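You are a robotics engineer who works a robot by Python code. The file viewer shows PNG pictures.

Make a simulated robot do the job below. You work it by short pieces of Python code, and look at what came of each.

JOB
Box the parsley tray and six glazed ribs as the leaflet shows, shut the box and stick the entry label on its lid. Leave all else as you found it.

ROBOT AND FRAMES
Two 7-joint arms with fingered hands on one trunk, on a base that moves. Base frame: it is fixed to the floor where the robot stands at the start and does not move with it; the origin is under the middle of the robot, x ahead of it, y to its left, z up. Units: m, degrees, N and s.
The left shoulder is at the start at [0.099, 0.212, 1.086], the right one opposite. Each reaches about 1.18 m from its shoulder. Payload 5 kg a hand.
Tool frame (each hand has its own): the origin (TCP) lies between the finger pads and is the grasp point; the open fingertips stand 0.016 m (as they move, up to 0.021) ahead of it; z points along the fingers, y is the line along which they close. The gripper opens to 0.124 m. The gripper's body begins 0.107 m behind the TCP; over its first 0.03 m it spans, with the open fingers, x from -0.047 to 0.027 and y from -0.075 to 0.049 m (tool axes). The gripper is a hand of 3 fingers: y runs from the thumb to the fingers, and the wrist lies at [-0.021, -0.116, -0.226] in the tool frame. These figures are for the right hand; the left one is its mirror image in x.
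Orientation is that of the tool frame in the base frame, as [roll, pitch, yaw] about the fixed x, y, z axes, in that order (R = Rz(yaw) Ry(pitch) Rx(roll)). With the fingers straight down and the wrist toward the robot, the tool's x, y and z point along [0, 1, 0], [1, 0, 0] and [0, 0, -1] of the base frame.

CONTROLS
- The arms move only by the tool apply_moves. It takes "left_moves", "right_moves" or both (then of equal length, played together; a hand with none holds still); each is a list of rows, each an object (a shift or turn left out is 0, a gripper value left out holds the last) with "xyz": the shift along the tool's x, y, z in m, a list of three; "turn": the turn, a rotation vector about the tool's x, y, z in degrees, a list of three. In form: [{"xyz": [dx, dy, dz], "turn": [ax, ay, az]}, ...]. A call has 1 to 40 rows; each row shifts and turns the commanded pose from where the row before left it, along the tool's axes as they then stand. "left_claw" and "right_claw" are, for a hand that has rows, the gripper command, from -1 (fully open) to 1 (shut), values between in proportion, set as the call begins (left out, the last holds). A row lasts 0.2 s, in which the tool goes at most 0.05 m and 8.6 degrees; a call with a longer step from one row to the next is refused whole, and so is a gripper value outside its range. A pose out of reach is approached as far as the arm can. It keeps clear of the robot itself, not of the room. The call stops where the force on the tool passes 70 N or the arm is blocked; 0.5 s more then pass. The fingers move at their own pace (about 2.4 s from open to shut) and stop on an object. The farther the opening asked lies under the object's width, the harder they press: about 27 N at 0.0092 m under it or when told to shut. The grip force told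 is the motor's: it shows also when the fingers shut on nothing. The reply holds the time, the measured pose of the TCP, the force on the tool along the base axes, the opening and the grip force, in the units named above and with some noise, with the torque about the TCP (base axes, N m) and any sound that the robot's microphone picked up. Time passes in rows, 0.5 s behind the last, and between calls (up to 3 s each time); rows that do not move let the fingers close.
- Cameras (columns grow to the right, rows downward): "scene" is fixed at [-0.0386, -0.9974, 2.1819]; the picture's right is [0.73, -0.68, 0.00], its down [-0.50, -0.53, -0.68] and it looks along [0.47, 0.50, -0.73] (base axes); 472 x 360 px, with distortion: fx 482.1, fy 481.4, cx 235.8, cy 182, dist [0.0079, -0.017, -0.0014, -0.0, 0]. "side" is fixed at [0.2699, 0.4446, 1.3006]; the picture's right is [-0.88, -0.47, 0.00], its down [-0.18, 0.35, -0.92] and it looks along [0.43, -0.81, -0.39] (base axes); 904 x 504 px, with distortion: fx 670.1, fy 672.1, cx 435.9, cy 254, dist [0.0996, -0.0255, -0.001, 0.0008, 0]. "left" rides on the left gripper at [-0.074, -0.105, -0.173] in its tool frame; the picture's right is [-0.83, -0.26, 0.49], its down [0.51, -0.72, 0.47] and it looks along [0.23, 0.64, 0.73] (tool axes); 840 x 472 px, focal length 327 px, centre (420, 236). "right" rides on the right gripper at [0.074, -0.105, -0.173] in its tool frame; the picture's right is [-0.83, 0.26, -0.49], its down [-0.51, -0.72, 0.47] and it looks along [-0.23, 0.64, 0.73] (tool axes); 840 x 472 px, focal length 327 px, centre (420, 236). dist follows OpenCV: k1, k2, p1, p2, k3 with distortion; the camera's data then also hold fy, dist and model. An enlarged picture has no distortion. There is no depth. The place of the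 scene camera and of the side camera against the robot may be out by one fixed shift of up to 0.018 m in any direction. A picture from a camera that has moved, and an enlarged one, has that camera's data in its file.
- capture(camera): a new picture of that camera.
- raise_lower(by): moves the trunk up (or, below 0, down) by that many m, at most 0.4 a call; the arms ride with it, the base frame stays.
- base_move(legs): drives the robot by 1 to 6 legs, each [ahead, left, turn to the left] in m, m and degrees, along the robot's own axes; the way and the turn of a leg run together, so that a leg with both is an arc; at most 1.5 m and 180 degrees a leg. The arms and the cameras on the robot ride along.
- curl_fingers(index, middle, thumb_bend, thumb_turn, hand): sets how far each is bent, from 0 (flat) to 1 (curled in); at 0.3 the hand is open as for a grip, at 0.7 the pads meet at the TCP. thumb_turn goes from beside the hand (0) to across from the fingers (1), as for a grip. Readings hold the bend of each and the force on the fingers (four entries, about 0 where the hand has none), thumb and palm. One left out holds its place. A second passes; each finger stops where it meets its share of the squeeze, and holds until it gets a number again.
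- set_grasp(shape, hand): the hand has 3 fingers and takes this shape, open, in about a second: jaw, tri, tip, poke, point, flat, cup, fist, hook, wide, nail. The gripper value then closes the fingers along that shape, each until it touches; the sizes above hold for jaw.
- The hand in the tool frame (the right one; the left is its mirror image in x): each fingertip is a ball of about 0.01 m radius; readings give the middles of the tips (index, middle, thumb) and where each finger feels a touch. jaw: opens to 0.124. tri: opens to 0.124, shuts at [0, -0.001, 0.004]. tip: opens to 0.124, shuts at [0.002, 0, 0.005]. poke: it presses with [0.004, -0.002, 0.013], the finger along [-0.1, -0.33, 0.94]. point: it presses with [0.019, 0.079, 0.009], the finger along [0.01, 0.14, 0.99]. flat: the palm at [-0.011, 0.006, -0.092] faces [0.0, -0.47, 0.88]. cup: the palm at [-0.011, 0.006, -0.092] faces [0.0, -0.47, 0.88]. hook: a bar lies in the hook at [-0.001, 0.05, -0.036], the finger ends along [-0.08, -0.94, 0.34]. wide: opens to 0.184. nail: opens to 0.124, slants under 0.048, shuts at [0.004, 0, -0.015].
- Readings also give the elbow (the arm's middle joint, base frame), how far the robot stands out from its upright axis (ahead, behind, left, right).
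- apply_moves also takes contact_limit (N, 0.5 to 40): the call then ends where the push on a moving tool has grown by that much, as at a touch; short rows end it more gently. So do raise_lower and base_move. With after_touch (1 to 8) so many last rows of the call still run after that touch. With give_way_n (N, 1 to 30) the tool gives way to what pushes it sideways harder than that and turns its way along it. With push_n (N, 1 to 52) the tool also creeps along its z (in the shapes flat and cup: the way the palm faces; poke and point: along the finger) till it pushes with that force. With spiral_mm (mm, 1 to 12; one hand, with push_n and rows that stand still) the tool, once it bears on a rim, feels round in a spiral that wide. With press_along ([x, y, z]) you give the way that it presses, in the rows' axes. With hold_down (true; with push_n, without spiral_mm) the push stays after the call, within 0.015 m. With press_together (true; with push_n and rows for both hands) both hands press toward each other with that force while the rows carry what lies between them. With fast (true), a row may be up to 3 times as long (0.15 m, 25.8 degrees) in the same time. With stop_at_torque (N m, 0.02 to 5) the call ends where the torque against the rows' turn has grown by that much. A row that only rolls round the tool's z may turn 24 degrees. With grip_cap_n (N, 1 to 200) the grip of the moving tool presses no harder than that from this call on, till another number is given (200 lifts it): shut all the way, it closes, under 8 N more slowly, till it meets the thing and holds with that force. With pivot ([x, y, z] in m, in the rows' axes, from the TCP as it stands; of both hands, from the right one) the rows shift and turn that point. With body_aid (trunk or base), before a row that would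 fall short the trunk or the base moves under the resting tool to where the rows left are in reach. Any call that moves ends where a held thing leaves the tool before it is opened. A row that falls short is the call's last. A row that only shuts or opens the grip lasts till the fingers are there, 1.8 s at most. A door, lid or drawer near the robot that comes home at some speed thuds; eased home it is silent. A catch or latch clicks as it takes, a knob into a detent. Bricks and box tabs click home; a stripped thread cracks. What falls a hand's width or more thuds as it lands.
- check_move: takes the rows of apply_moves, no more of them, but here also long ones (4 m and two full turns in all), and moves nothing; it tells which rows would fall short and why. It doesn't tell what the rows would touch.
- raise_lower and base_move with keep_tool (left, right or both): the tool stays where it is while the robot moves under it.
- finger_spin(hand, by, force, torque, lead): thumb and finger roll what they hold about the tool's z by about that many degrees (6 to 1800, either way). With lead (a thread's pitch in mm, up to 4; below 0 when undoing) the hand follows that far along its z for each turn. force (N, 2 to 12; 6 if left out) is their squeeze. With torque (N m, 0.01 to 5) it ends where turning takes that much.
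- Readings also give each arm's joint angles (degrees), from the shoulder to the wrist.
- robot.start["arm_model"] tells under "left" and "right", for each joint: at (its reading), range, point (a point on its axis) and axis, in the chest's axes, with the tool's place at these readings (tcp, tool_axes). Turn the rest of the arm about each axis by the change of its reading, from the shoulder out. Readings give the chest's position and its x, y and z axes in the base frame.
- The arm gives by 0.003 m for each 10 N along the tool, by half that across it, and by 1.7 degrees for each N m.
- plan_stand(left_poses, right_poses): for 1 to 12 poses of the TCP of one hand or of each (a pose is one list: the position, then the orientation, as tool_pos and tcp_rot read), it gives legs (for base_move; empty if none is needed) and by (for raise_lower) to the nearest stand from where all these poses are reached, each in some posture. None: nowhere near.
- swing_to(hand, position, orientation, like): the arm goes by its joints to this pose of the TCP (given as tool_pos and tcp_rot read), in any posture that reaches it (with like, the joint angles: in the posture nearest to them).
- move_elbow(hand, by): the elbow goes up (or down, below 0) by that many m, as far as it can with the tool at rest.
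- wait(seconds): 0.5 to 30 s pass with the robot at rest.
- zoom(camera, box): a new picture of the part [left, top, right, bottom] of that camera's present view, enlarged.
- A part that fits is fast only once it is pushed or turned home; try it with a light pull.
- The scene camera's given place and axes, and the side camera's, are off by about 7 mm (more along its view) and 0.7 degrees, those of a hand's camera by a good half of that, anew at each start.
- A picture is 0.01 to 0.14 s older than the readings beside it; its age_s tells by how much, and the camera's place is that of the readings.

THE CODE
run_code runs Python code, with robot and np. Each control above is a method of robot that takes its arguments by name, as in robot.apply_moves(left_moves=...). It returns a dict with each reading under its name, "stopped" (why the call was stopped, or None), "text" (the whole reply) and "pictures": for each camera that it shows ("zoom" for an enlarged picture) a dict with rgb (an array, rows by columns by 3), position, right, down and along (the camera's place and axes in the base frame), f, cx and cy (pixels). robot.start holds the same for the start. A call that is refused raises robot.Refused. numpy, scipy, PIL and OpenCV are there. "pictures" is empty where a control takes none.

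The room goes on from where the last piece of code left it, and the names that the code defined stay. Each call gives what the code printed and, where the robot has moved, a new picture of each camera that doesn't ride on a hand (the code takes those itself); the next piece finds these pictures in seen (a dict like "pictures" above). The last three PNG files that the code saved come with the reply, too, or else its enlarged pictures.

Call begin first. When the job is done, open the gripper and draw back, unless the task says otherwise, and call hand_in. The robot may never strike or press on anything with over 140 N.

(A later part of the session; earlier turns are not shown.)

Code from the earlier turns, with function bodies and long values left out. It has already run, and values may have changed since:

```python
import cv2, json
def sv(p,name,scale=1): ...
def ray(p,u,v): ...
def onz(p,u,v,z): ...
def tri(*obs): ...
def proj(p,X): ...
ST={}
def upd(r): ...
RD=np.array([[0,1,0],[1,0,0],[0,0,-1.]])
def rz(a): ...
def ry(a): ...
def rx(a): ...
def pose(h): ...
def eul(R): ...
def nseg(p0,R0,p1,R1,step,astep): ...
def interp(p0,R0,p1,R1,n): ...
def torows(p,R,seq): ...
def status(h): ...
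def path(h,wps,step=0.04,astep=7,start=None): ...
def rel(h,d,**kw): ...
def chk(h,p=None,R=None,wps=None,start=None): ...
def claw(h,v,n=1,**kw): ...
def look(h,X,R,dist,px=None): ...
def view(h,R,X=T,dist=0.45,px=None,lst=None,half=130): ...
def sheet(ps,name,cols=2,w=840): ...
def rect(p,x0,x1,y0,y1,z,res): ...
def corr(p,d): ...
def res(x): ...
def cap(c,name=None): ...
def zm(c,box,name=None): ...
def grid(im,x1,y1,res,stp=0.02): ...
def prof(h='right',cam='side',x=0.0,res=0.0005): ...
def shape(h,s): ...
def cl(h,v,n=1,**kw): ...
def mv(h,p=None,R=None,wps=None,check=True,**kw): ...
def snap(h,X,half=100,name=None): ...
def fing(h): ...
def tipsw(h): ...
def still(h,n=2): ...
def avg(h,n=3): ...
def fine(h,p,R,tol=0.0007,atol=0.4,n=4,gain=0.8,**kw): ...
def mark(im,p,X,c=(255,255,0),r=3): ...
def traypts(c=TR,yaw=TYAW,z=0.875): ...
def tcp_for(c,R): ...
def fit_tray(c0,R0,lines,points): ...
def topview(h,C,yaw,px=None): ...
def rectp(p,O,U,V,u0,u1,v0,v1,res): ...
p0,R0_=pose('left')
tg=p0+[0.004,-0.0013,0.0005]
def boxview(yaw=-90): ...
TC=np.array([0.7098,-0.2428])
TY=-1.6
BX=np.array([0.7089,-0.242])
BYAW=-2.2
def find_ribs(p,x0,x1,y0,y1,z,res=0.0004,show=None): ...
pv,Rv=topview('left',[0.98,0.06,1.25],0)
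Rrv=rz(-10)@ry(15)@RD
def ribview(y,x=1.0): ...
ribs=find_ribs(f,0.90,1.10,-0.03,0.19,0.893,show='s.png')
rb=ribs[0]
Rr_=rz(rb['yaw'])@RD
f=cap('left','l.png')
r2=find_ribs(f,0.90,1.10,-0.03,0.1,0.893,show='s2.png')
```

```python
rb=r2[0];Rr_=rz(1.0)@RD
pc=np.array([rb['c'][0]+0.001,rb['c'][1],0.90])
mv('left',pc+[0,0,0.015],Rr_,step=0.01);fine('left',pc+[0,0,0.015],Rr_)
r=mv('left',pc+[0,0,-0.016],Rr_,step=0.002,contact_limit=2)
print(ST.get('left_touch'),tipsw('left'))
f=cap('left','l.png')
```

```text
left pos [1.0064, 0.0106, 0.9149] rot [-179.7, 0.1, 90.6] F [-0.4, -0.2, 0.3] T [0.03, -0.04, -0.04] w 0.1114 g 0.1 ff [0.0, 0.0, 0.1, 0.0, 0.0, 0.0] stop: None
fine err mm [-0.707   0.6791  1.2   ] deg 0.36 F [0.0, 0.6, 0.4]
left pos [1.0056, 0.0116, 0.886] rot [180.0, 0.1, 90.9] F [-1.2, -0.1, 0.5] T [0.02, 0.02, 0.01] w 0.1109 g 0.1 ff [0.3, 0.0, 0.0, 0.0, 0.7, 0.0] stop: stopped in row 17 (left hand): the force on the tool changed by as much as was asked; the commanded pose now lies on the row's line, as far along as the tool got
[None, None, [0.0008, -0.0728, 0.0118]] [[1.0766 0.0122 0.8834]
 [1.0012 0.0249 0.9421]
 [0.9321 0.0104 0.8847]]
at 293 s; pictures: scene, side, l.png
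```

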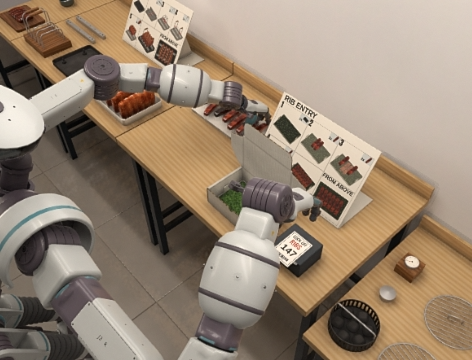

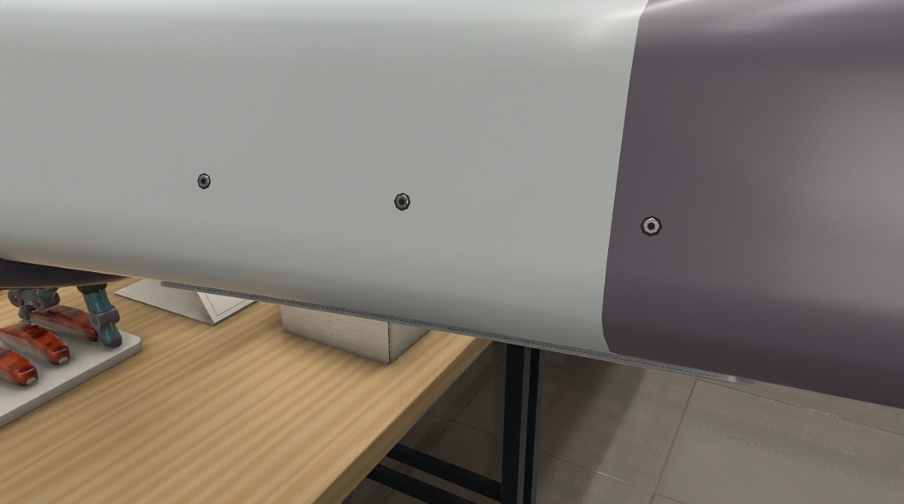

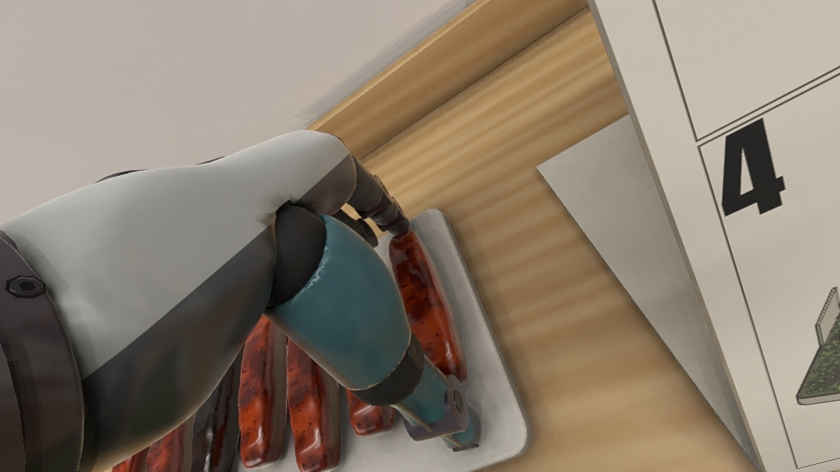

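```python
fine('left',[1.0058,0.0108,0.8887],Rr_)
r=cl('left',1,4,grip_cap_n=8);fing('left');status('left');print(ST['left_touch'])
r=upd(robot.wait(seconds=1));fing('left');print(ST['left_touch'])
f=zm('left',[340,180,540,472],'l.png')
```

```text
fine err mm [-0.7  0.3 -0.1] deg 0.14 F [-0.8, 0.4, -0.6]
tip 0.1067 [[0.0006, 0.0614, 0.0048], [0.0128, -0.0036, -0.0677], [-0.0001, -0.0653, 0.0038]] [0.36, 0.99, 0.35, 0.98] [7.6, 0.0, 0.0, 0.0, 7.6, 0.0]
left pos [1.0051, 0.011, 0.8889] rot [180.0, 0.1, 90.9] F [0.3, -0.1, 0.0] T [0.0, 0.0, -0.01] w 0.1067 g 8.2 ff [7.6, 0.0, 0.0, 0.0, 7.6, 0.0] stop: None
[[0.0003, 0.0552, 0.0037], None, [-0.0014, -0.0562, 0.0028]]
tip 0.1072 [[0.0006, 0.0614, 0.0048], [0.0118, -0.0032, -0.0699], [-0.0001, -0.0653, 0.0038]] [0.36, 1.0, 0.35, 0.98] [7.8, 0.0, 0.0, 0.0, 7.9, 0.0]
[[0.0004, 0.0546, 0.0052], None, [-0.0008, -0.0575, 0.003]]
at 301 s; pictures: scene, side, l.png
```

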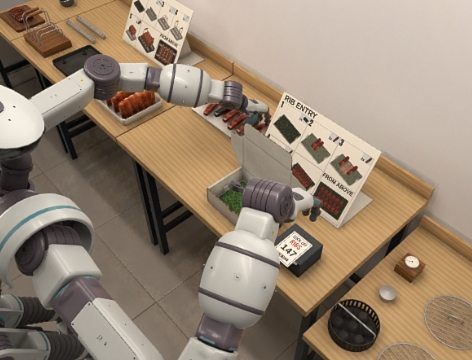

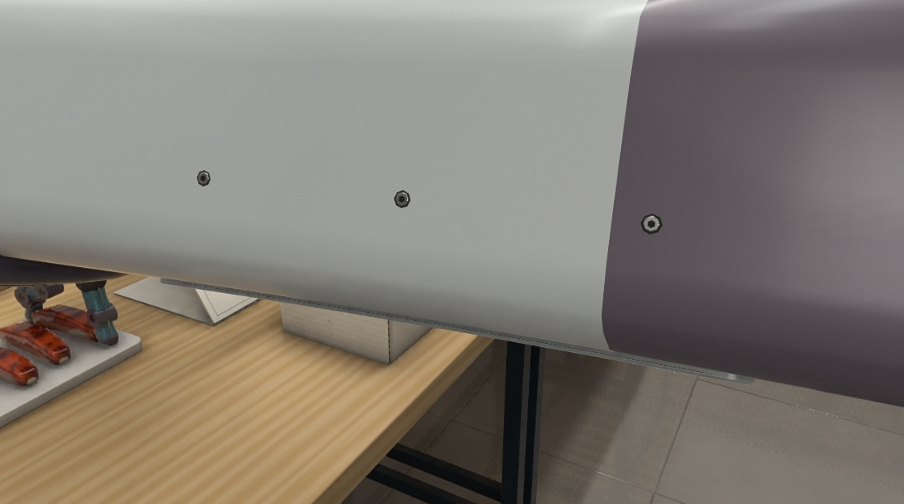

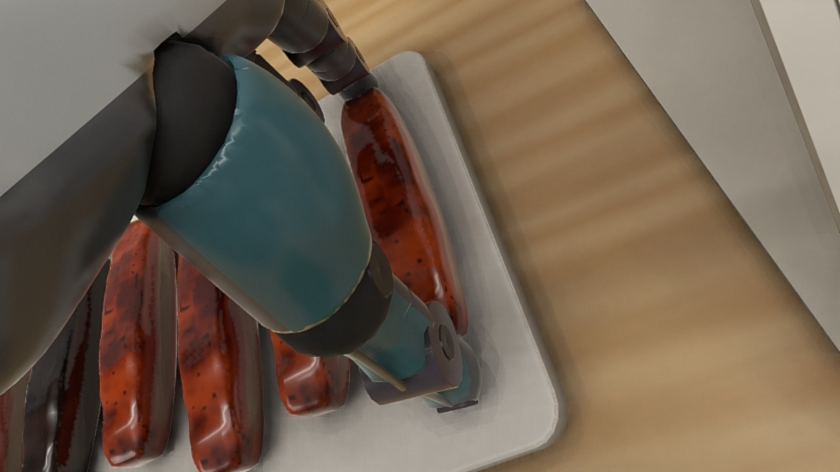

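```python
def slot(k):
    off=k*0.0307
    c=TC+off*np.array([-np.sin(np.radians(TY)),np.cos(np.radians(TY))])
    xb=BX[0]+(c[1]-BX[1])*np.tan(np.radians(-BYAW))
    return c,xb
def carry(k):
    c,xb=slot(k);Rs=rz(TY)@RD
    t=np.array(ST['left_fingertips']);mid=(t[0,1]+0.0098+t[2,1]-0.012)/2;lat=(t[0,0]+t[2,0])/2
    tp=np.array([xb-mid,c[1]-lat,0.962])
    p,R=pose('left')
    mv('left',p+[0,0,0.02],R,step=0.005,quiet=True)
    mv('left',wps=[([p[0],p[1],0.98],None),([0.85,max(0.07,p[1]*0.6),0.99],Rs),([0.685,0.04,0.99],Rs),([0.685,tp[1],0.985],Rs),([tp[0]-0.006,tp[1],0.965],Rs)],step=0.03)
    fine('left',tp-[0.002,0,0],Rs,gain=0.7)
    return tp,Rs
tp,Rs=carry(0.5)
fing('left');print(tp)
zr=zm('right',[0,60,300,290],'r.png')
f=cap('left','l.png')
```

```text
left pos [0.7049, -0.2284, 0.9638] rot [-179.7, -0.1, 88.6] F [0.0, 0.8, -0.5] T [0.0, -0.02, -0.01] w 0.1057 g 8.0 ff [8.2, 0.0, 0.0, 0.1, 8.1, 0.0] stop: None
fine err mm [ 0.1913 -0.694   0.3   ] deg 0.17 F [-1.3, -0.2, 0.0]
tip 0.1057 [[0.0006, 0.0614, 0.0048], [0.0123, -0.0017, -0.0715], [-0.0003, -0.065, 0.0033]] [0.36, 1.0, 0.36, 0.98] [8.2, 0.0, 0.0, 0.0, 8.0, 0.0]
[ 0.7125 -0.2277  0.962 ]
at 312 s; pictures: scene, side, r.png, l.png
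```

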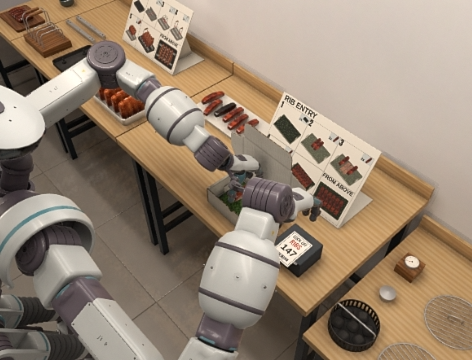

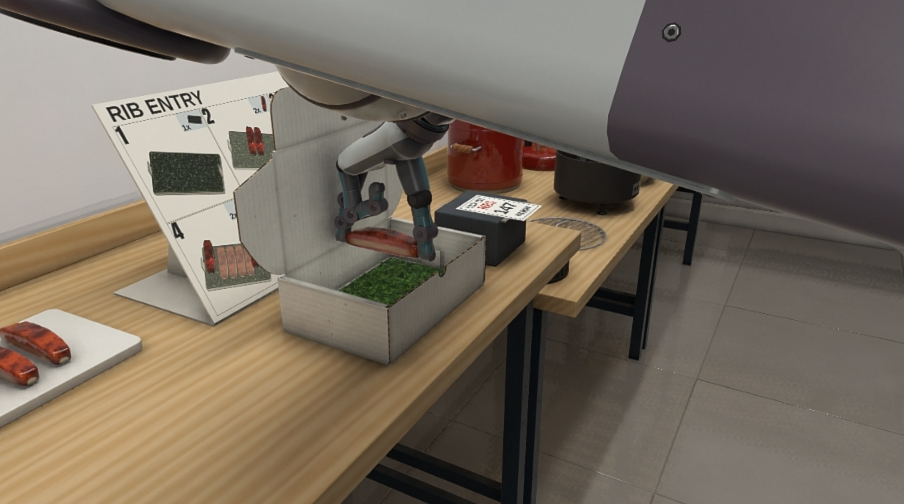

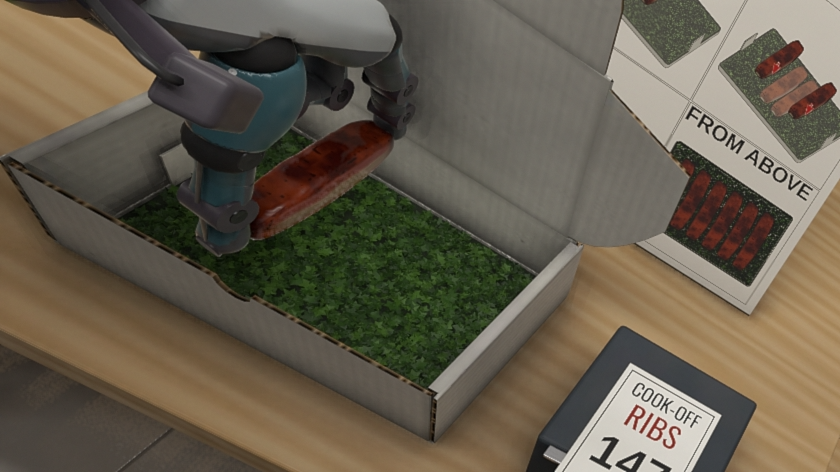

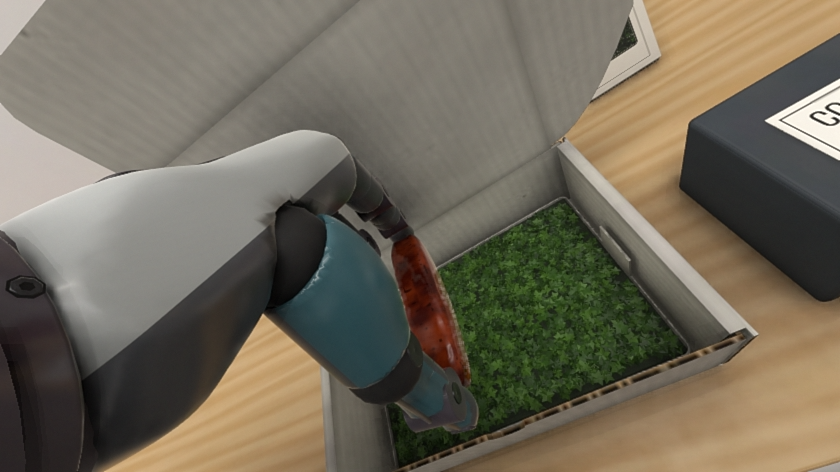

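```python
fine('left',tp+[-0.0005,0,-0.008],Rs,gain=0.7)
zs=zm('side',[320,170,470,290],'z1.png')
r=mv('left',tp+[0,0,-0.03],Rs,step=0.004,contact_limit=2);print(ST.get('left_touch'))
fine('left',tp+[0,0,-0.03],Rs,gain=0.7)
zs=zm('side',[320,170,470,290],'z2.png')
f=zm('left',[340,180,600,472],'l.png')
```

```text
fine err mm [-0.7087  0.706  -0.5   ] deg 0.32 F [0.2, 0.1, -0.4]
left pos [0.7127, -0.2284, 0.9317] rot [180.0, 0.3, 88.4] F [-0.8, -0.9, -1.0] T [-0.02, -0.03, -0.02] w 0.1058 g 7.6 ff [8.1, 0.0, 0.0, 0.0, 8.1, 0.1] stop: None
[[0.0011, 0.0549, 0.004], None, [-0.0005, -0.0561, 0.0027]]
fine err mm [ 0.1913 -0.694  -0.3   ] deg 0.30 F [-0.8, -0.9, -1.0]
at 320 s; pictures: scene, side, z1.png, z2.png, l.png
```

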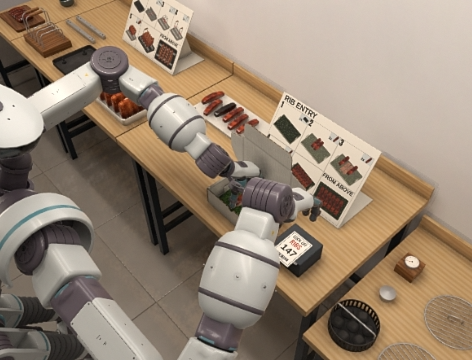

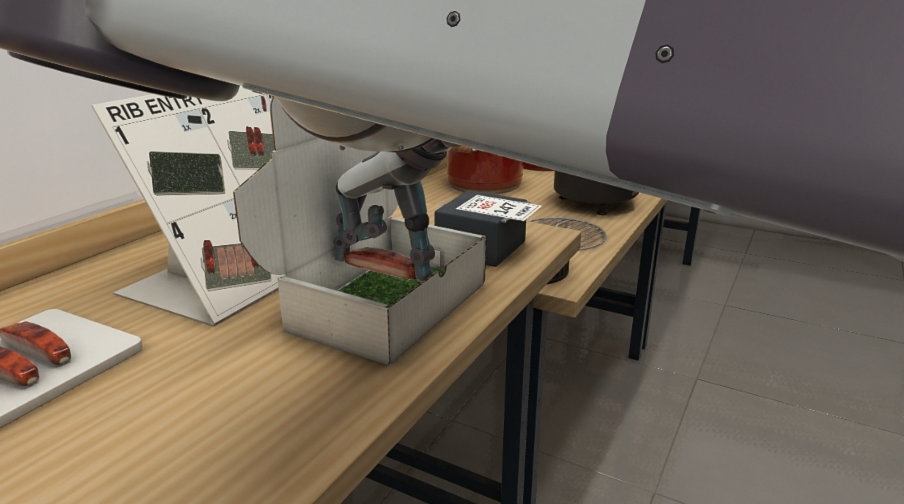

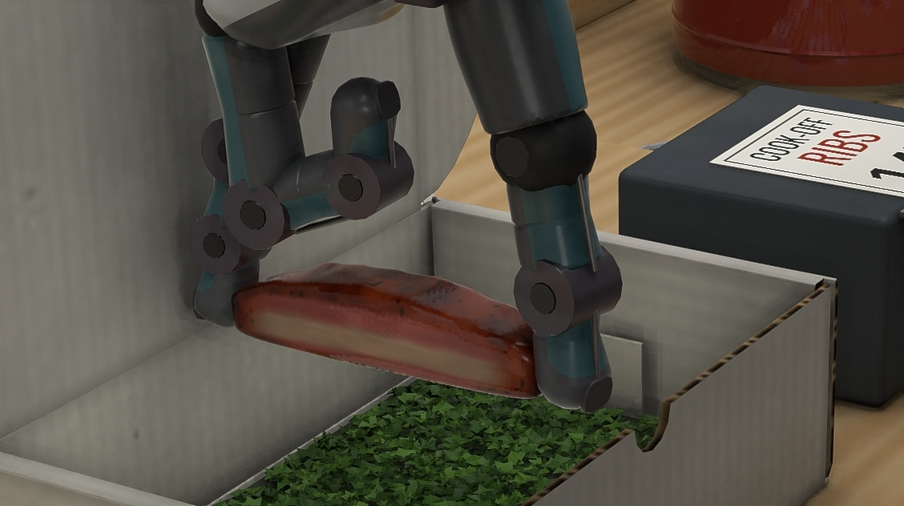

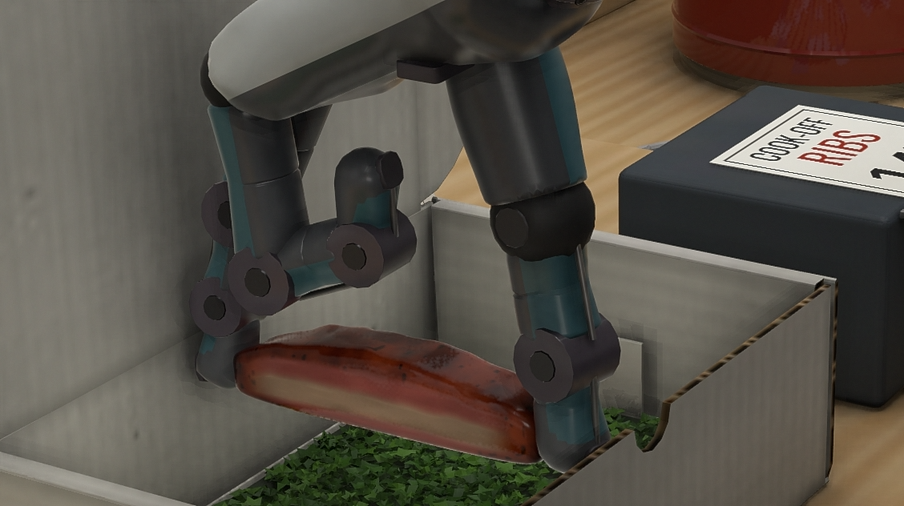

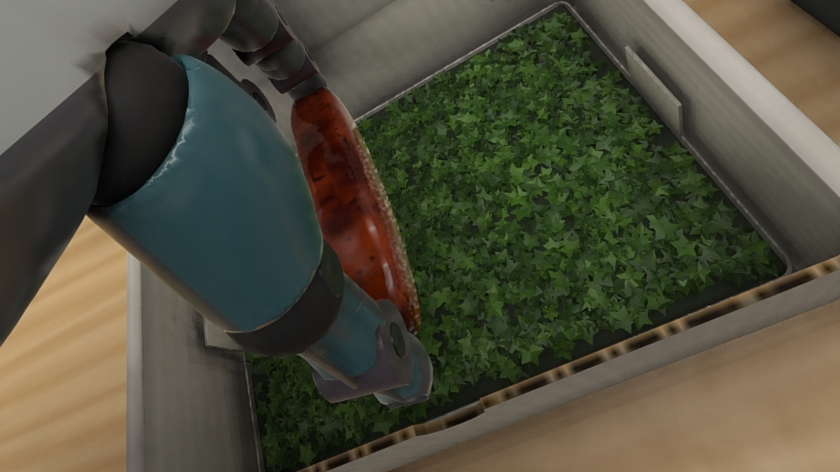

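```python
r=mv('left',tp+[0,0,-0.055],Rs,step=0.004,contact_limit=2);print(ST.get('left_touch'))
fine('left',tp+[0,0,-0.058],Rs,gain=0.7)
f=zm('left',[340,180,600,472],'z1.png')
p,R=pose('left')
r=mv('left',[tp[0],tp[1],0.888],Rs,step=0.002,contact_limit=2);print(ST.get('left_touch'))
f=zm('left',[340,180,600,472],'z2.png')
```

```text
left pos [0.7133, -0.2294, 0.909] rot [180.0, -0.4, 88.3] F [-0.3, -1.2, -0.3] T [-0.01, 0.0, 0.02] w 0.1049 g 7.8 ff [8.0, 0.1, 0.0, 0.0, 7.9, 0.0] stop: None
[[0.0004, 0.0553, 0.0045], None, [-0.0016, -0.0561, 0.0031]]
fine err mm [0.4913 0.106  1.1   ] deg 0.41 F [0.1, 0.1, -0.3]
left pos [0.7119, -0.2263, 0.8924] rot [180.0, 0.0, 88.4] F [0.3, 0.5, 0.5] T [0.01, 0.02, 0.02] w 0.1049 g 7.8 ff [8.2, 0.1, 0.0, 0.0, 7.8, 0.0] stop: stopped in row 8 (left hand): the force on the tool changed by as much as was asked; the commanded pose now lies on the row's line, as far along as the tool got
[[0.0003, 0.0549, 0.0042], None, [-0.001, -0.0559, 0.0031]]
at 330 s; pictures: scene, side, z1.png, z2.png
```

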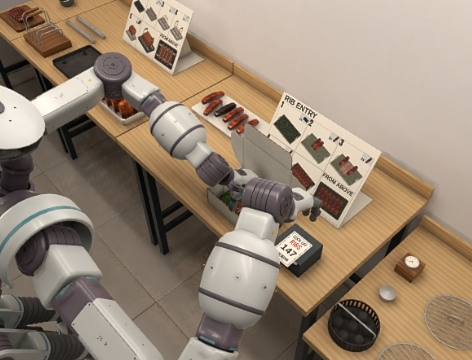

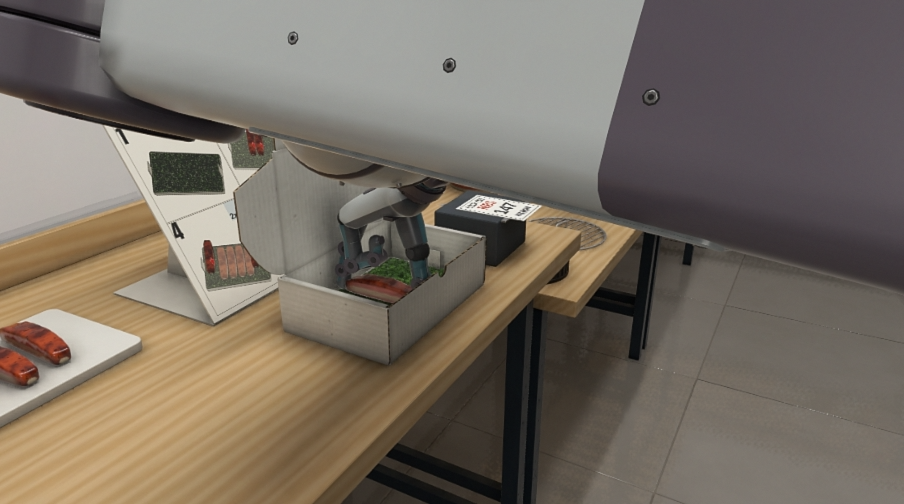

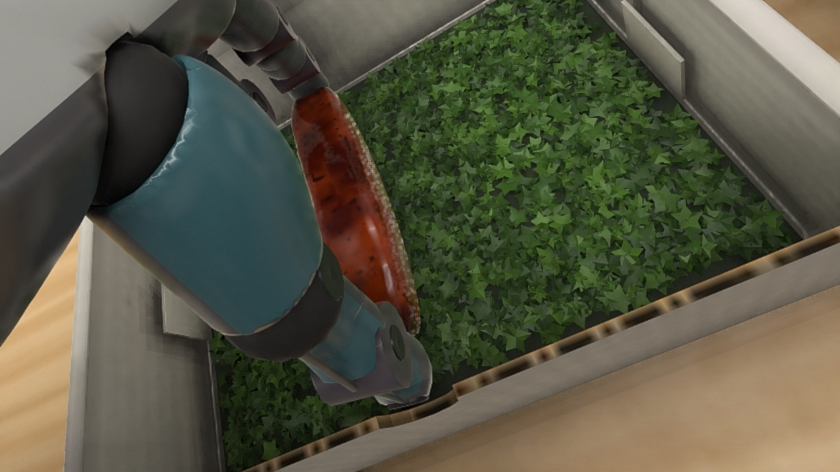

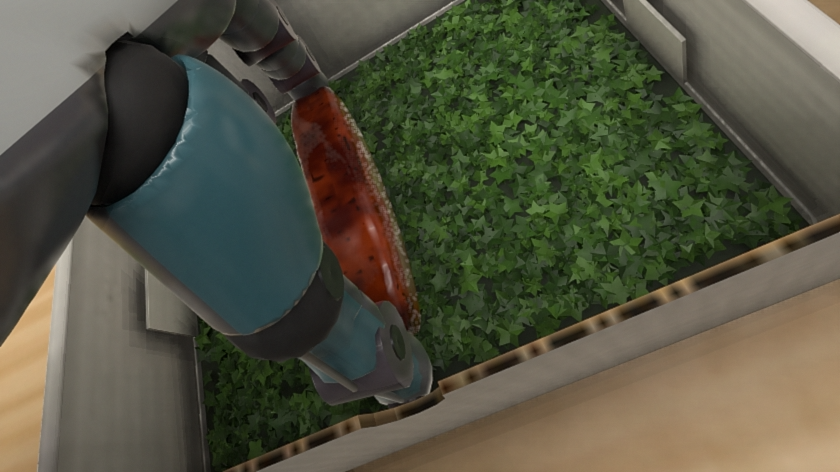

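```python
r=cl('left',-0.79,4);fing('left');status('left');print(r.get('left_touch'))
```

```text
tip 0.1078 [[-0.0002, 0.0633, 0.0039], [0.0123, -0.0017, -0.0715], [0.0003, -0.0672, 0.0046]] [0.34, 1.0, 0.34, 0.98] [0.1, 0.1, 0.0, 0.0, 0.2, 0.1]
left pos [0.7119, -0.2263, 0.8924] rot [180.0, 0.0, 88.4] F [0.7, 0.0, 0.5] T [0.0, 0.02, 0.0] w 0.1078 g 0.0 ff [0.1, 0.1, 0.0, 0.0, 0.2, 0.1] stop: None
None
at 333 s; pictures: scene, side
```

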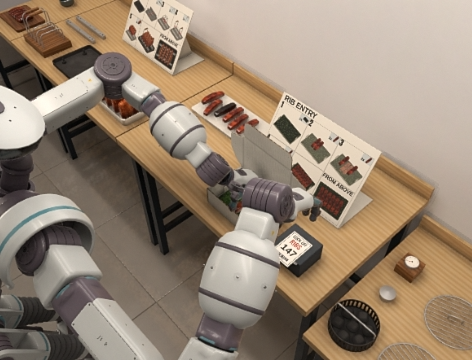

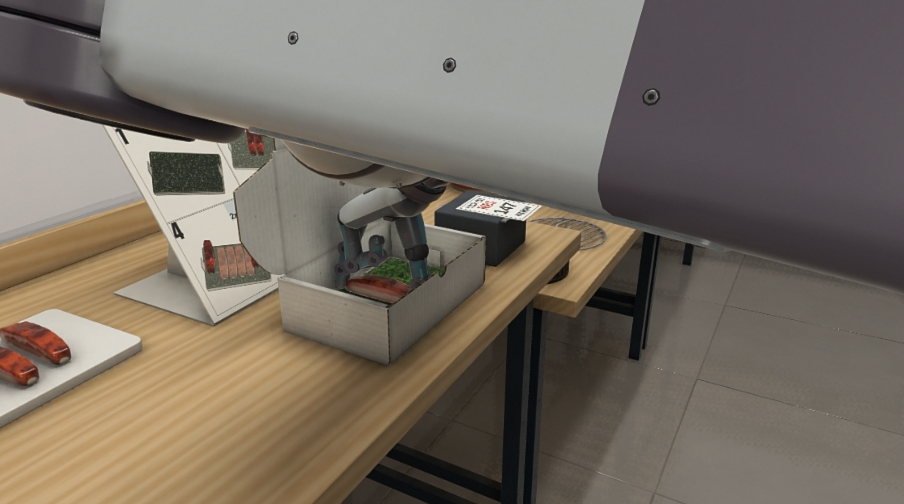

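```python
def liftout():
    p,R=pose('left')
    r=mv('left',p+[0,0,0.02],R,step=0.004,contact_limit=2.5)
    r=mv('left',p+[0,0,0.065],R,step=0.008,contact_limit=2.5,quiet=True)
    mv('left',p+[-0.025,0,0.11],R,step=0.015,quiet=True)
def boxcheck(name='s.png'):
    p,R=pose('left')
    mv('left',[0.685,-0.125,1.05],rz(-10)@ry(12)@RD,hold=2,quiet=True)
    f=snap('left',[0.709,-0.243,0.89],135)
    out=find_ribs(f,0.61,0.81,-0.38,-0.10,0.896,res=0.0003,show=name)
    for o in out:
        d=rz(TY)[:2,:2].T@(o['c']-TC);print('  in tray frame mm',np.round(d*1000,1),'slot %.2f'%(d[1]/0.0307),'dyaw %.1f'%(o['yaw']-TY))
    return f
liftout();f=boxcheck();sv(f,'l.png')
```

```text
left pos [0.7127, -0.2274, 0.9127] rot [180.0, 0.0, 88.4] F [-0.5, -0.5, -0.8] T [0.01, 0.02, -0.04] w 0.1106 g 0.0 ff [0.1, 0.0, 0.1, 0.0, 0.0, 0.0] stop: None
rib [ 0.7117 -0.2292] yaw -1.4 L 0.1091 bow -0.0022
  in tray frame mm [ 1.5 13.7] slot 0.45 dyaw 0.2
at 343 s; pictures: scene, side, s.png, l.png
```

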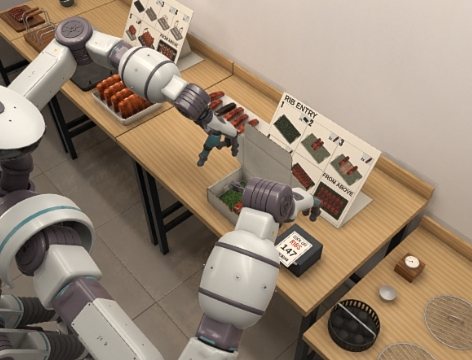

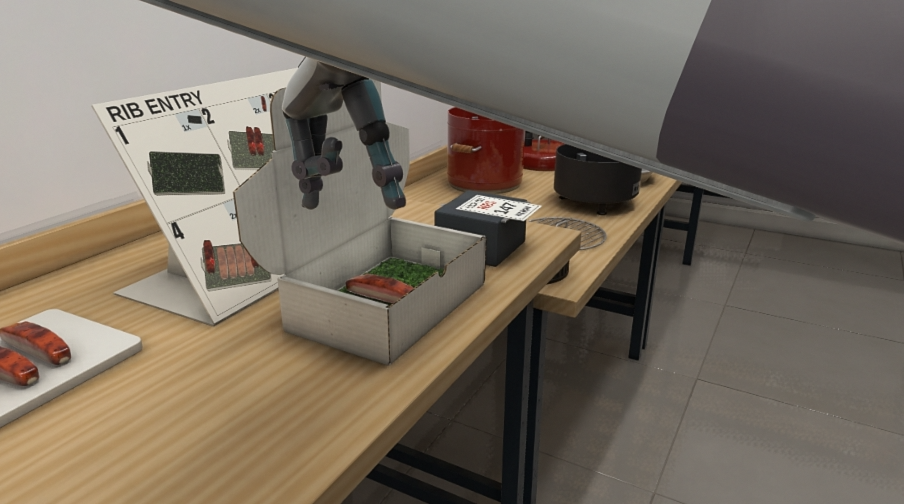

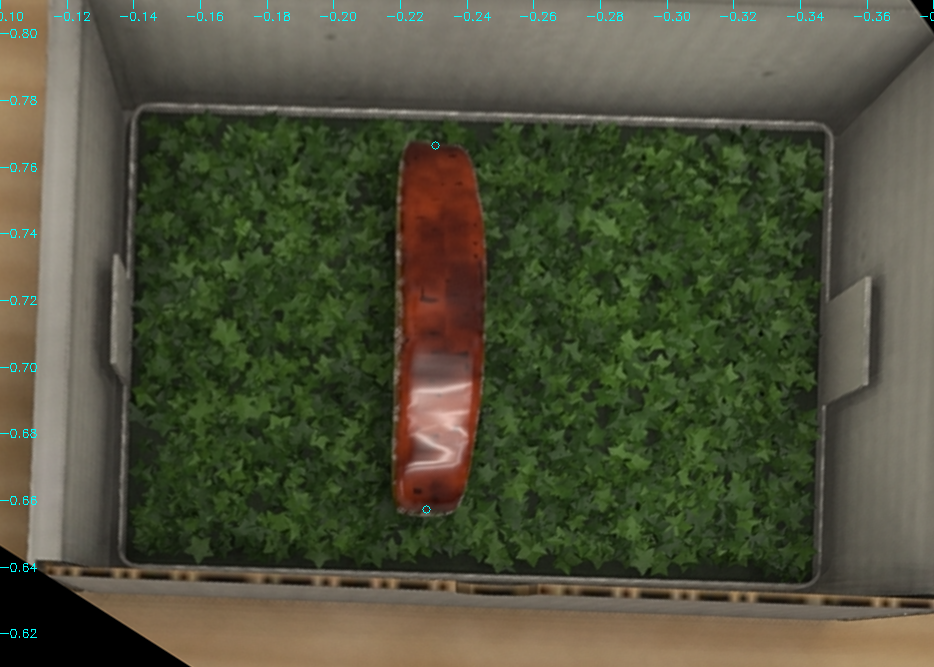

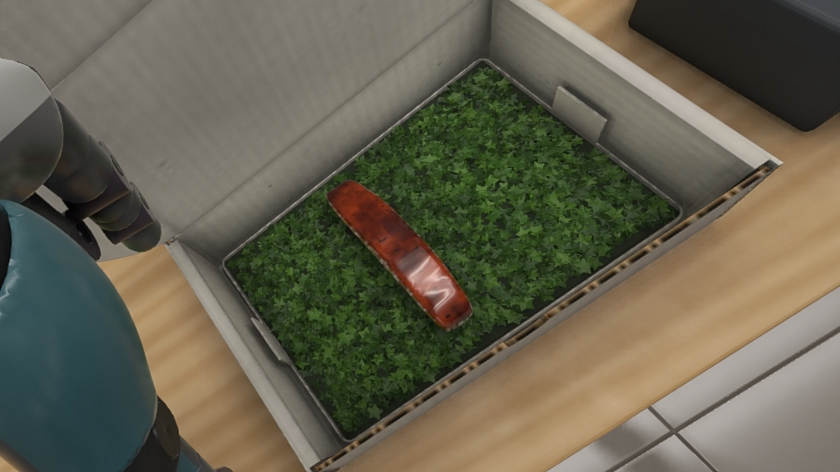

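```python
def toboard(c,yaw,z=0.95):
    R=rz(yaw)@RD
    mv('left',wps=[([0.69,0.04,1.03],RD),([0.85,max(0.07,c[1]*0.7),1.02],None),([c[0],c[1],z+0.02],R),([c[0],c[1],z],R)],claw=-1,quiet=True)
    fine('left',[c[0],c[1],z],R,tol=0.0012,n=2)
def pick(c,yaw,zs=0.874,zr=0.893,force=8):
    f=cap('left','l.png')
    cand=find_ribs(f,c[0]-0.09,c[0]+0.09,c[1]-0.09,c[1]+0.09,zr,show='s2.png')
    rb=min(cand,key=lambda o:np.linalg.norm(o['c']-c))
    dy=(rb['yaw']-yaw+90)%180-90
    assert np.linalg.norm(rb['c']-c)<0.005 and abs(dy)<4 and rb['L']>0.104,'rib not where expected'
    R=rz(yaw+dy/2)@RD;pc=np.array([*rb['c'],zs+0.0147])+R[:,1]*0.001
    mv('left',pc+[0,0,0.012],R,step=0.008,contact_limit=2.5,quiet=True)
    fine('left',pc+[0,0,0.008],R,gain=0.7,n=2)
    mv('left',pc+[0,0,0.0005],R,step=0.003,contact_limit=2.5,quiet=True)
    fine('left',pc,R,gain=0.6,n=3)
    r=cl('left',1,4,grip_cap_n=force);fing('left');print(r.get('left_touch'))
    t=np.array(ST['left_fingertips']);assert 0.123<t[0,1]-t[2,1]<0.131,'bad grip'
def place(tp,Rs):
    fine('left',tp+[-0.0005,0,-0.006],Rs,gain=0.7,n=2)
    for dz in(-0.03,-0.058):
        r=mv('left',tp+[0,0,dz],Rs,step=0.004,contact_limit=2.2,quiet=True)
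        assert not r['stopped'],'touched early'
        fine('left',tp+[0,0,dz-0.001],Rs,gain=0.6,n=3)
    r=mv('left',[tp[0],tp[1],0.889],Rs,step=0.002,contact_limit=2)
    assert pose('left')[0][2]<0.896,'too high'
    r=cl('left',-0.79,4);fing('left');print(r.get('left_touch'))
    liftout()
c=np.array([0.998,0.058])
toboard(c,-4.2);pick(c,-4.2)
tp,Rs=carry(-0.5);place(tp,Rs);f=boxcheck()
```

```text
fine err mm [-0.4  0.4 -1.4] deg 0.36 F [0.0, -0.5, -0.4]
rib [0.9974 0.0552] yaw -3.8 L 0.1084 bow -0.0002
fine err mm [-0.6658  0.7238  0.4   ] deg 0.24 F [-0.5, 0.4, -0.2]
fine err mm [ 0.0342 -0.1762 -0.2   ] deg 0.27 F [0.2, 0.2, -0.1]
tip 0.1125 [[0.0002, 0.0627, 0.0062], [0.0133, -0.0047, -0.069], [0.0004, -0.0648, 0.0036]] [0.34, 1.0, 0.34, 0.98] [7.8, 0.1, 0.0, 0.1, 7.0, 0.0]
[[0.0003, 0.0553, 0.004], None, [-0.0006, -0.057, 0.002]]
left pos [0.7065, -0.2569, 0.9682] rot [-179.9, 0.0, 88.5] F [-0.8, 0.3, -0.4] T [0.0, -0.01, 0.0] w 0.1118 g 7.9 ff [8.6, 0.0, 0.1, 0.0, 8.7, 0.0] stop: None
fine err mm [ 0.7702 -0.356  -0.1   ] deg 0.10 F [-0.7, 0.4, -0.3]
fine err mm [-1.6298  0.844  -0.9   ] deg 0.51 F [0.2, 1.0, -1.4]
fine err mm [-0.2298 -0.356   0.    ] deg 0.14 F [0.3, 0.0, 0.7]
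fine err mm [-0.9298 -0.556   0.6   ] deg 0.10 F [0.1, -0.4, -1.4]
left pos [0.7107, -0.2583, 0.8973] rot [179.9, 0.0, 88.5] F [-0.6, -0.1, 0.0] T [-0.04, -0.03, -0.01] w 0.1118 g 7.8 ff [8.5, 0.0, 0.0, 0.0, 8.7, 0.0] stop: stopped in row 5 (left hand): the force on the tool changed by as much as was asked; the commanded pose now lies on the row's line, as far along as the tool got
Traceback (most recent call last):
  File "code54", line 31, in <module>
    tp,Rs=carry(-0.5);place(tp,Rs);f=boxcheck()
                      ~~~~~^^^^^^^
  File "code54", line 26, in place
    assert pose('left')[0][2]<0.896,'too high'
           ^^^^^^^^^^^^^^^^^^^^^^^^
AssertionError: too high
at 379 s; pictures: scene, side, l.png, s2.png
```

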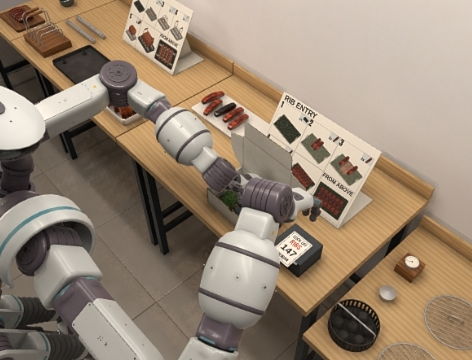

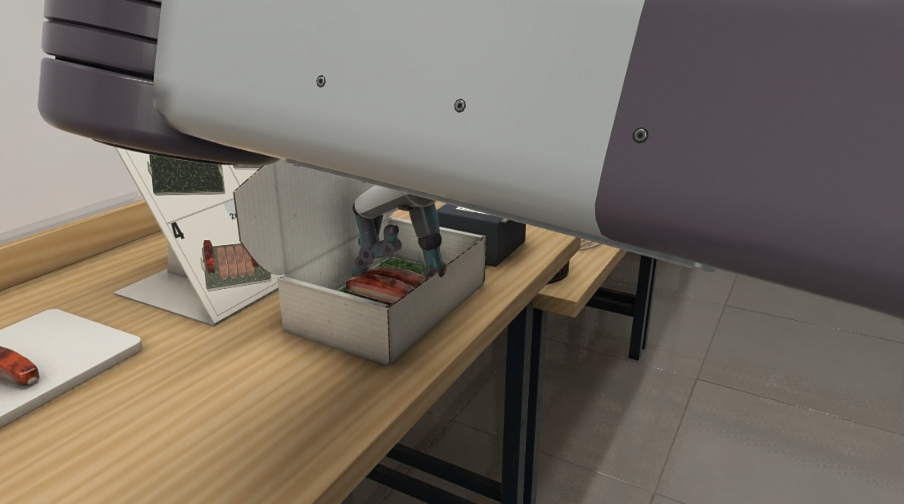

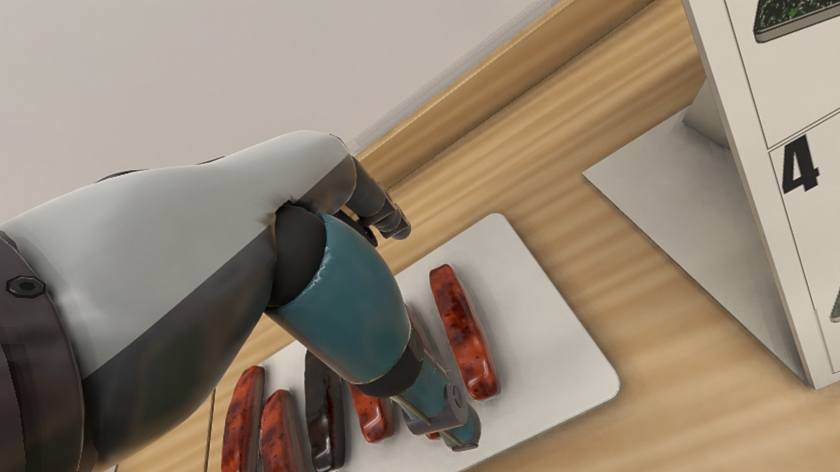

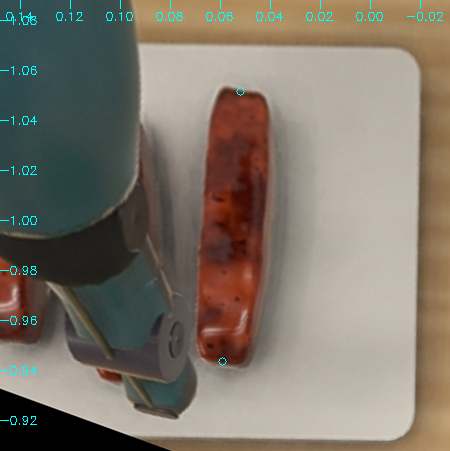

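```python
r=still('left',4);print(ST['left_mean force'],r.get('left_touch'));fing('left')
f=zm('left',[300,130,600,472],'z1.png')
zr=zm('right',[0,30,300,260],'z2.png')
zs=zm('side',[300,190,470,320],'z3.png')
```

```text
[-0.1, -0.01, 0.46] [[-0.0002, 0.0517, 0.0042], None, [-0.0007, -0.059, 0.0014]]
tip 0.1118 [[-0.0006, 0.0589, 0.0058], [0.0132, -0.0026, -0.0725], [-0.0002, -0.0669, 0.0032]] [0.34, 1.0, 0.34, 0.98] [8.5, 0.0, 0.1, 0.1, 8.8, 0.0]
at 384 s; pictures: scene, side, z1.png, z2.png, z3.png
```

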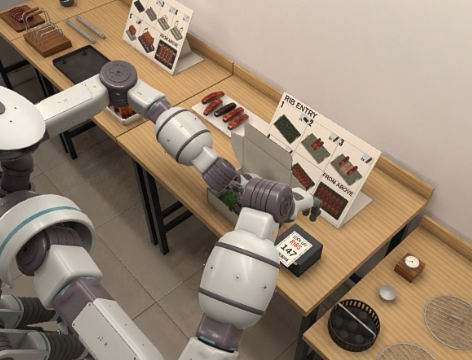

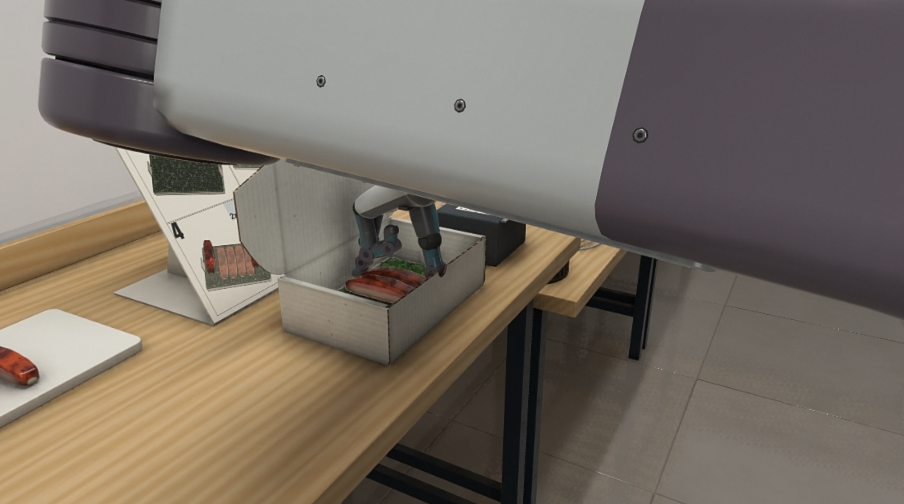

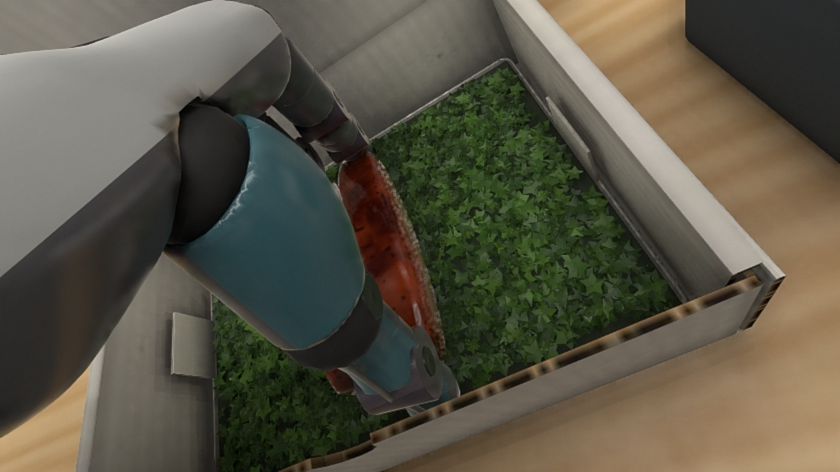

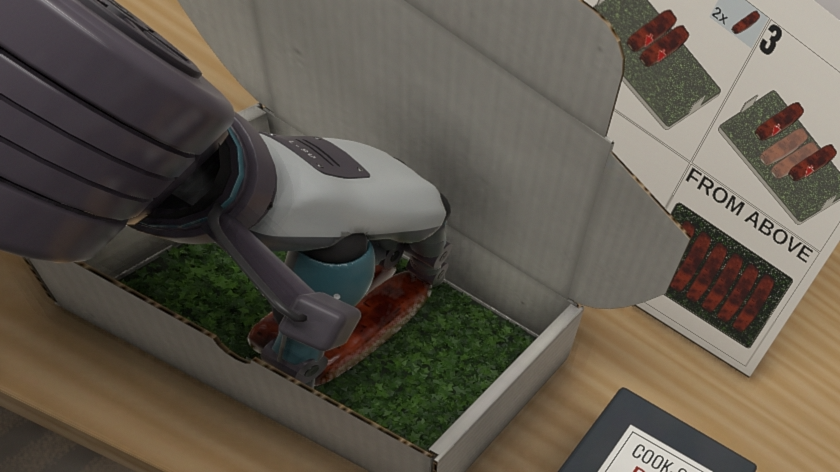

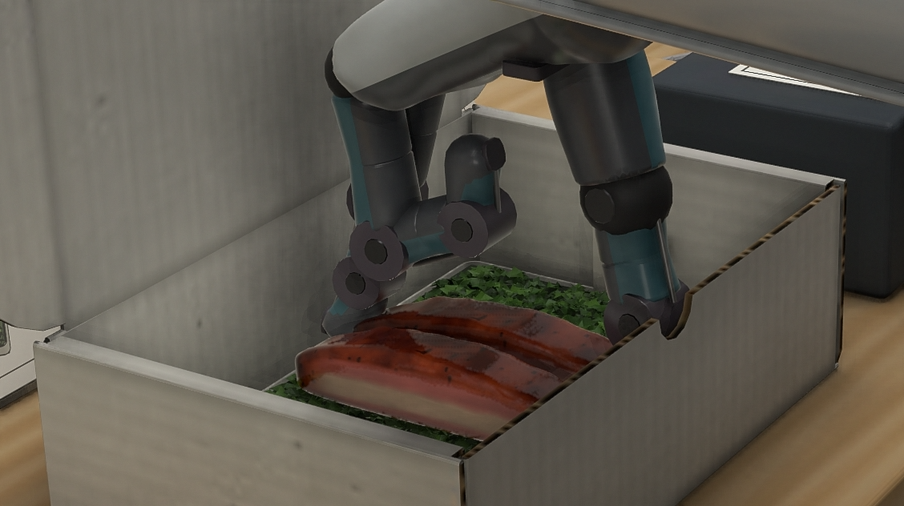

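```python
def centre_tp(k):
    c,xb=slot(k);t=np.array(ST['left_fingertips']);mid=(t[0,1]+0.0108+t[2,1]-0.012)/2;lat=(t[0,0]+t[2,0])/2
    return np.array([xb-mid,c[1]-lat,0.962])
tp=centre_tp(-0.5);print(tp)
fine('left',[tp[0],tp[1],0.898],Rs,gain=0.7)
r=mv('left',[tp[0],tp[1],0.889],Rs,step=0.0015,contact_limit=2.5);fing('left');print(r.get('left_touch'))
f=zm('left',[300,130,600,472],'z1.png')
```

```text
[ 0.7129 -0.2577  0.962 ]
fine err mm [0.5202 0.644  1.3   ] deg 0.17 F [1.3, -0.3, 0.1]
left pos [0.7131, -0.2583, 0.8957] rot [179.9, -0.1, 88.5] F [-0.1, -0.3, 1.7] T [0.0, -0.01, -0.01] w 0.1119 g 8.0 ff [8.6, 0.0, 0.1, 0.0, 8.5, 0.0] stop: stopped in row 3 (left hand): the force on the tool changed by as much as was asked; the commanded pose now lies on the row's line, as far along as the tool got
tip 0.1119 [[-0.0006, 0.0589, 0.0058], [0.0132, -0.0026, -0.0725], [-0.0002, -0.0669, 0.0032]] [0.34, 1.0, 0.34, 0.98] [8.6, 0.0, 0.1, 0.0, 8.5, 0.0]
[[-0.0002, 0.0521, 0.0043], None, [-0.0012, -0.0591, 0.0025]]
at 390 s; pictures: scene, side, z1.png
```

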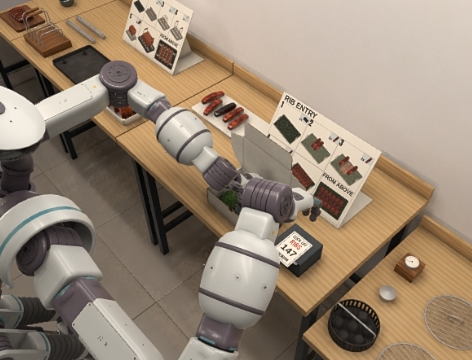

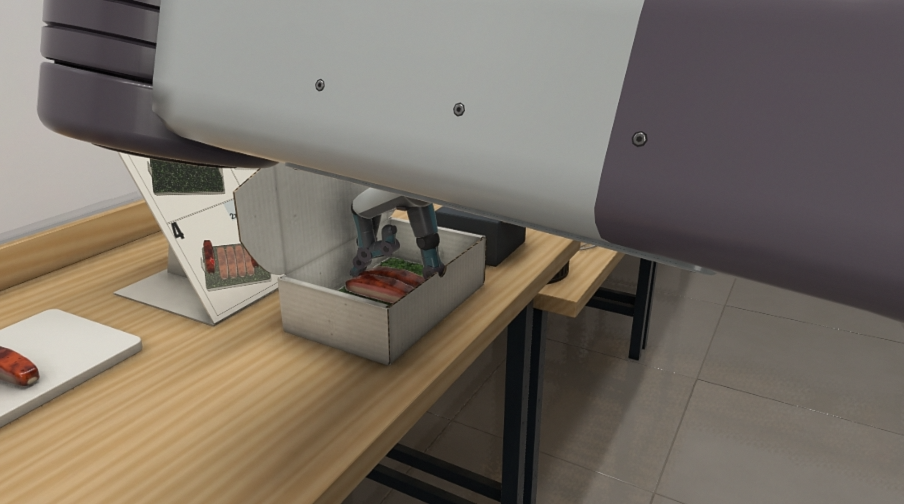

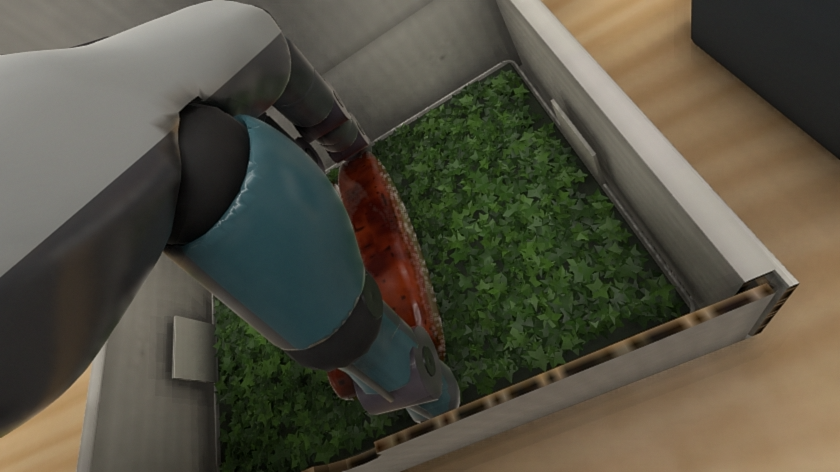

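```python
r=rel('left',[-0.0005,0,-0.002],step=0.001,contact_limit=4)
r=upd(robot.apply_moves(left_moves=[{'xyz':[0,-0.001,0]},{'xyz':[0,-0.0005,0]},{'xyz':[0,0,0]},{'xyz':[0,0,0]}],left_claw=-0.79));fing('left');status('left');print(r.get('left_touch'))
liftout();f=boxcheck()
```

```text
left pos [0.712, -0.2576, 0.8964] rot [179.6, 0.1, 88.5] F [-0.6, -0.7, 4.2] T [0.0, -0.21, 0.0] w 0.1119 g 8.1 ff [9.4, 0.0, 0.0, 0.1, 8.5, 0.0] stop: None
tip 0.11 [[-0.0001, 0.0624, 0.0061], [0.0132, -0.0026, -0.0725], [0.0, -0.0675, 0.0032]] [0.34, 1.0, 0.35, 0.98] [2.0, 0.0, 0.1, 0.0, 2.1, 0.0]
left pos [0.7109, -0.2585, 0.8939] rot [179.6, 0.1, 88.6] F [-0.9, 0.2, 1.0] T [-0.02, -0.02, -0.02] w 0.11 g 0.0 ff [2.0, 0.0, 0.1, 0.0, 2.1, 0.0] stop: None
[[-0.0003, 0.0522, 0.0018], None, [-0.0012, -0.058, 0.0026]]
left pos [0.7112, -0.2578, 0.9138] rot [179.6, 0.1, 88.6] F [-0.4, 0.1, -1.2] T [-0.03, -0.01, -0.01] w 0.1138 g 7.4 ff [4.6, 0.0, 0.0, 0.1, 4.5, 0.0] stop: None
left pos [0.7115, -0.2571, 0.9266] rot [179.7, 0.1, 88.5] F [-0.1, -0.5, 0.1] T [0.02, 0.0, 0.0] w 0.11 g 0.0 ff [0.1, 0.1, 0.0, 0.0, 0.0, 0.1] stop: stopped in row 3 (left hand): the held thing left the tool; the commanded pose is now the measured one
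rib [ 0.7114 -0.2414] yaw -1.0 L 0.1101 bow -0.0025
  in tray frame mm [1.6 1.4] slot 0.05 dyaw 0.6
at 402 s; pictures: scene, side, s.png
```

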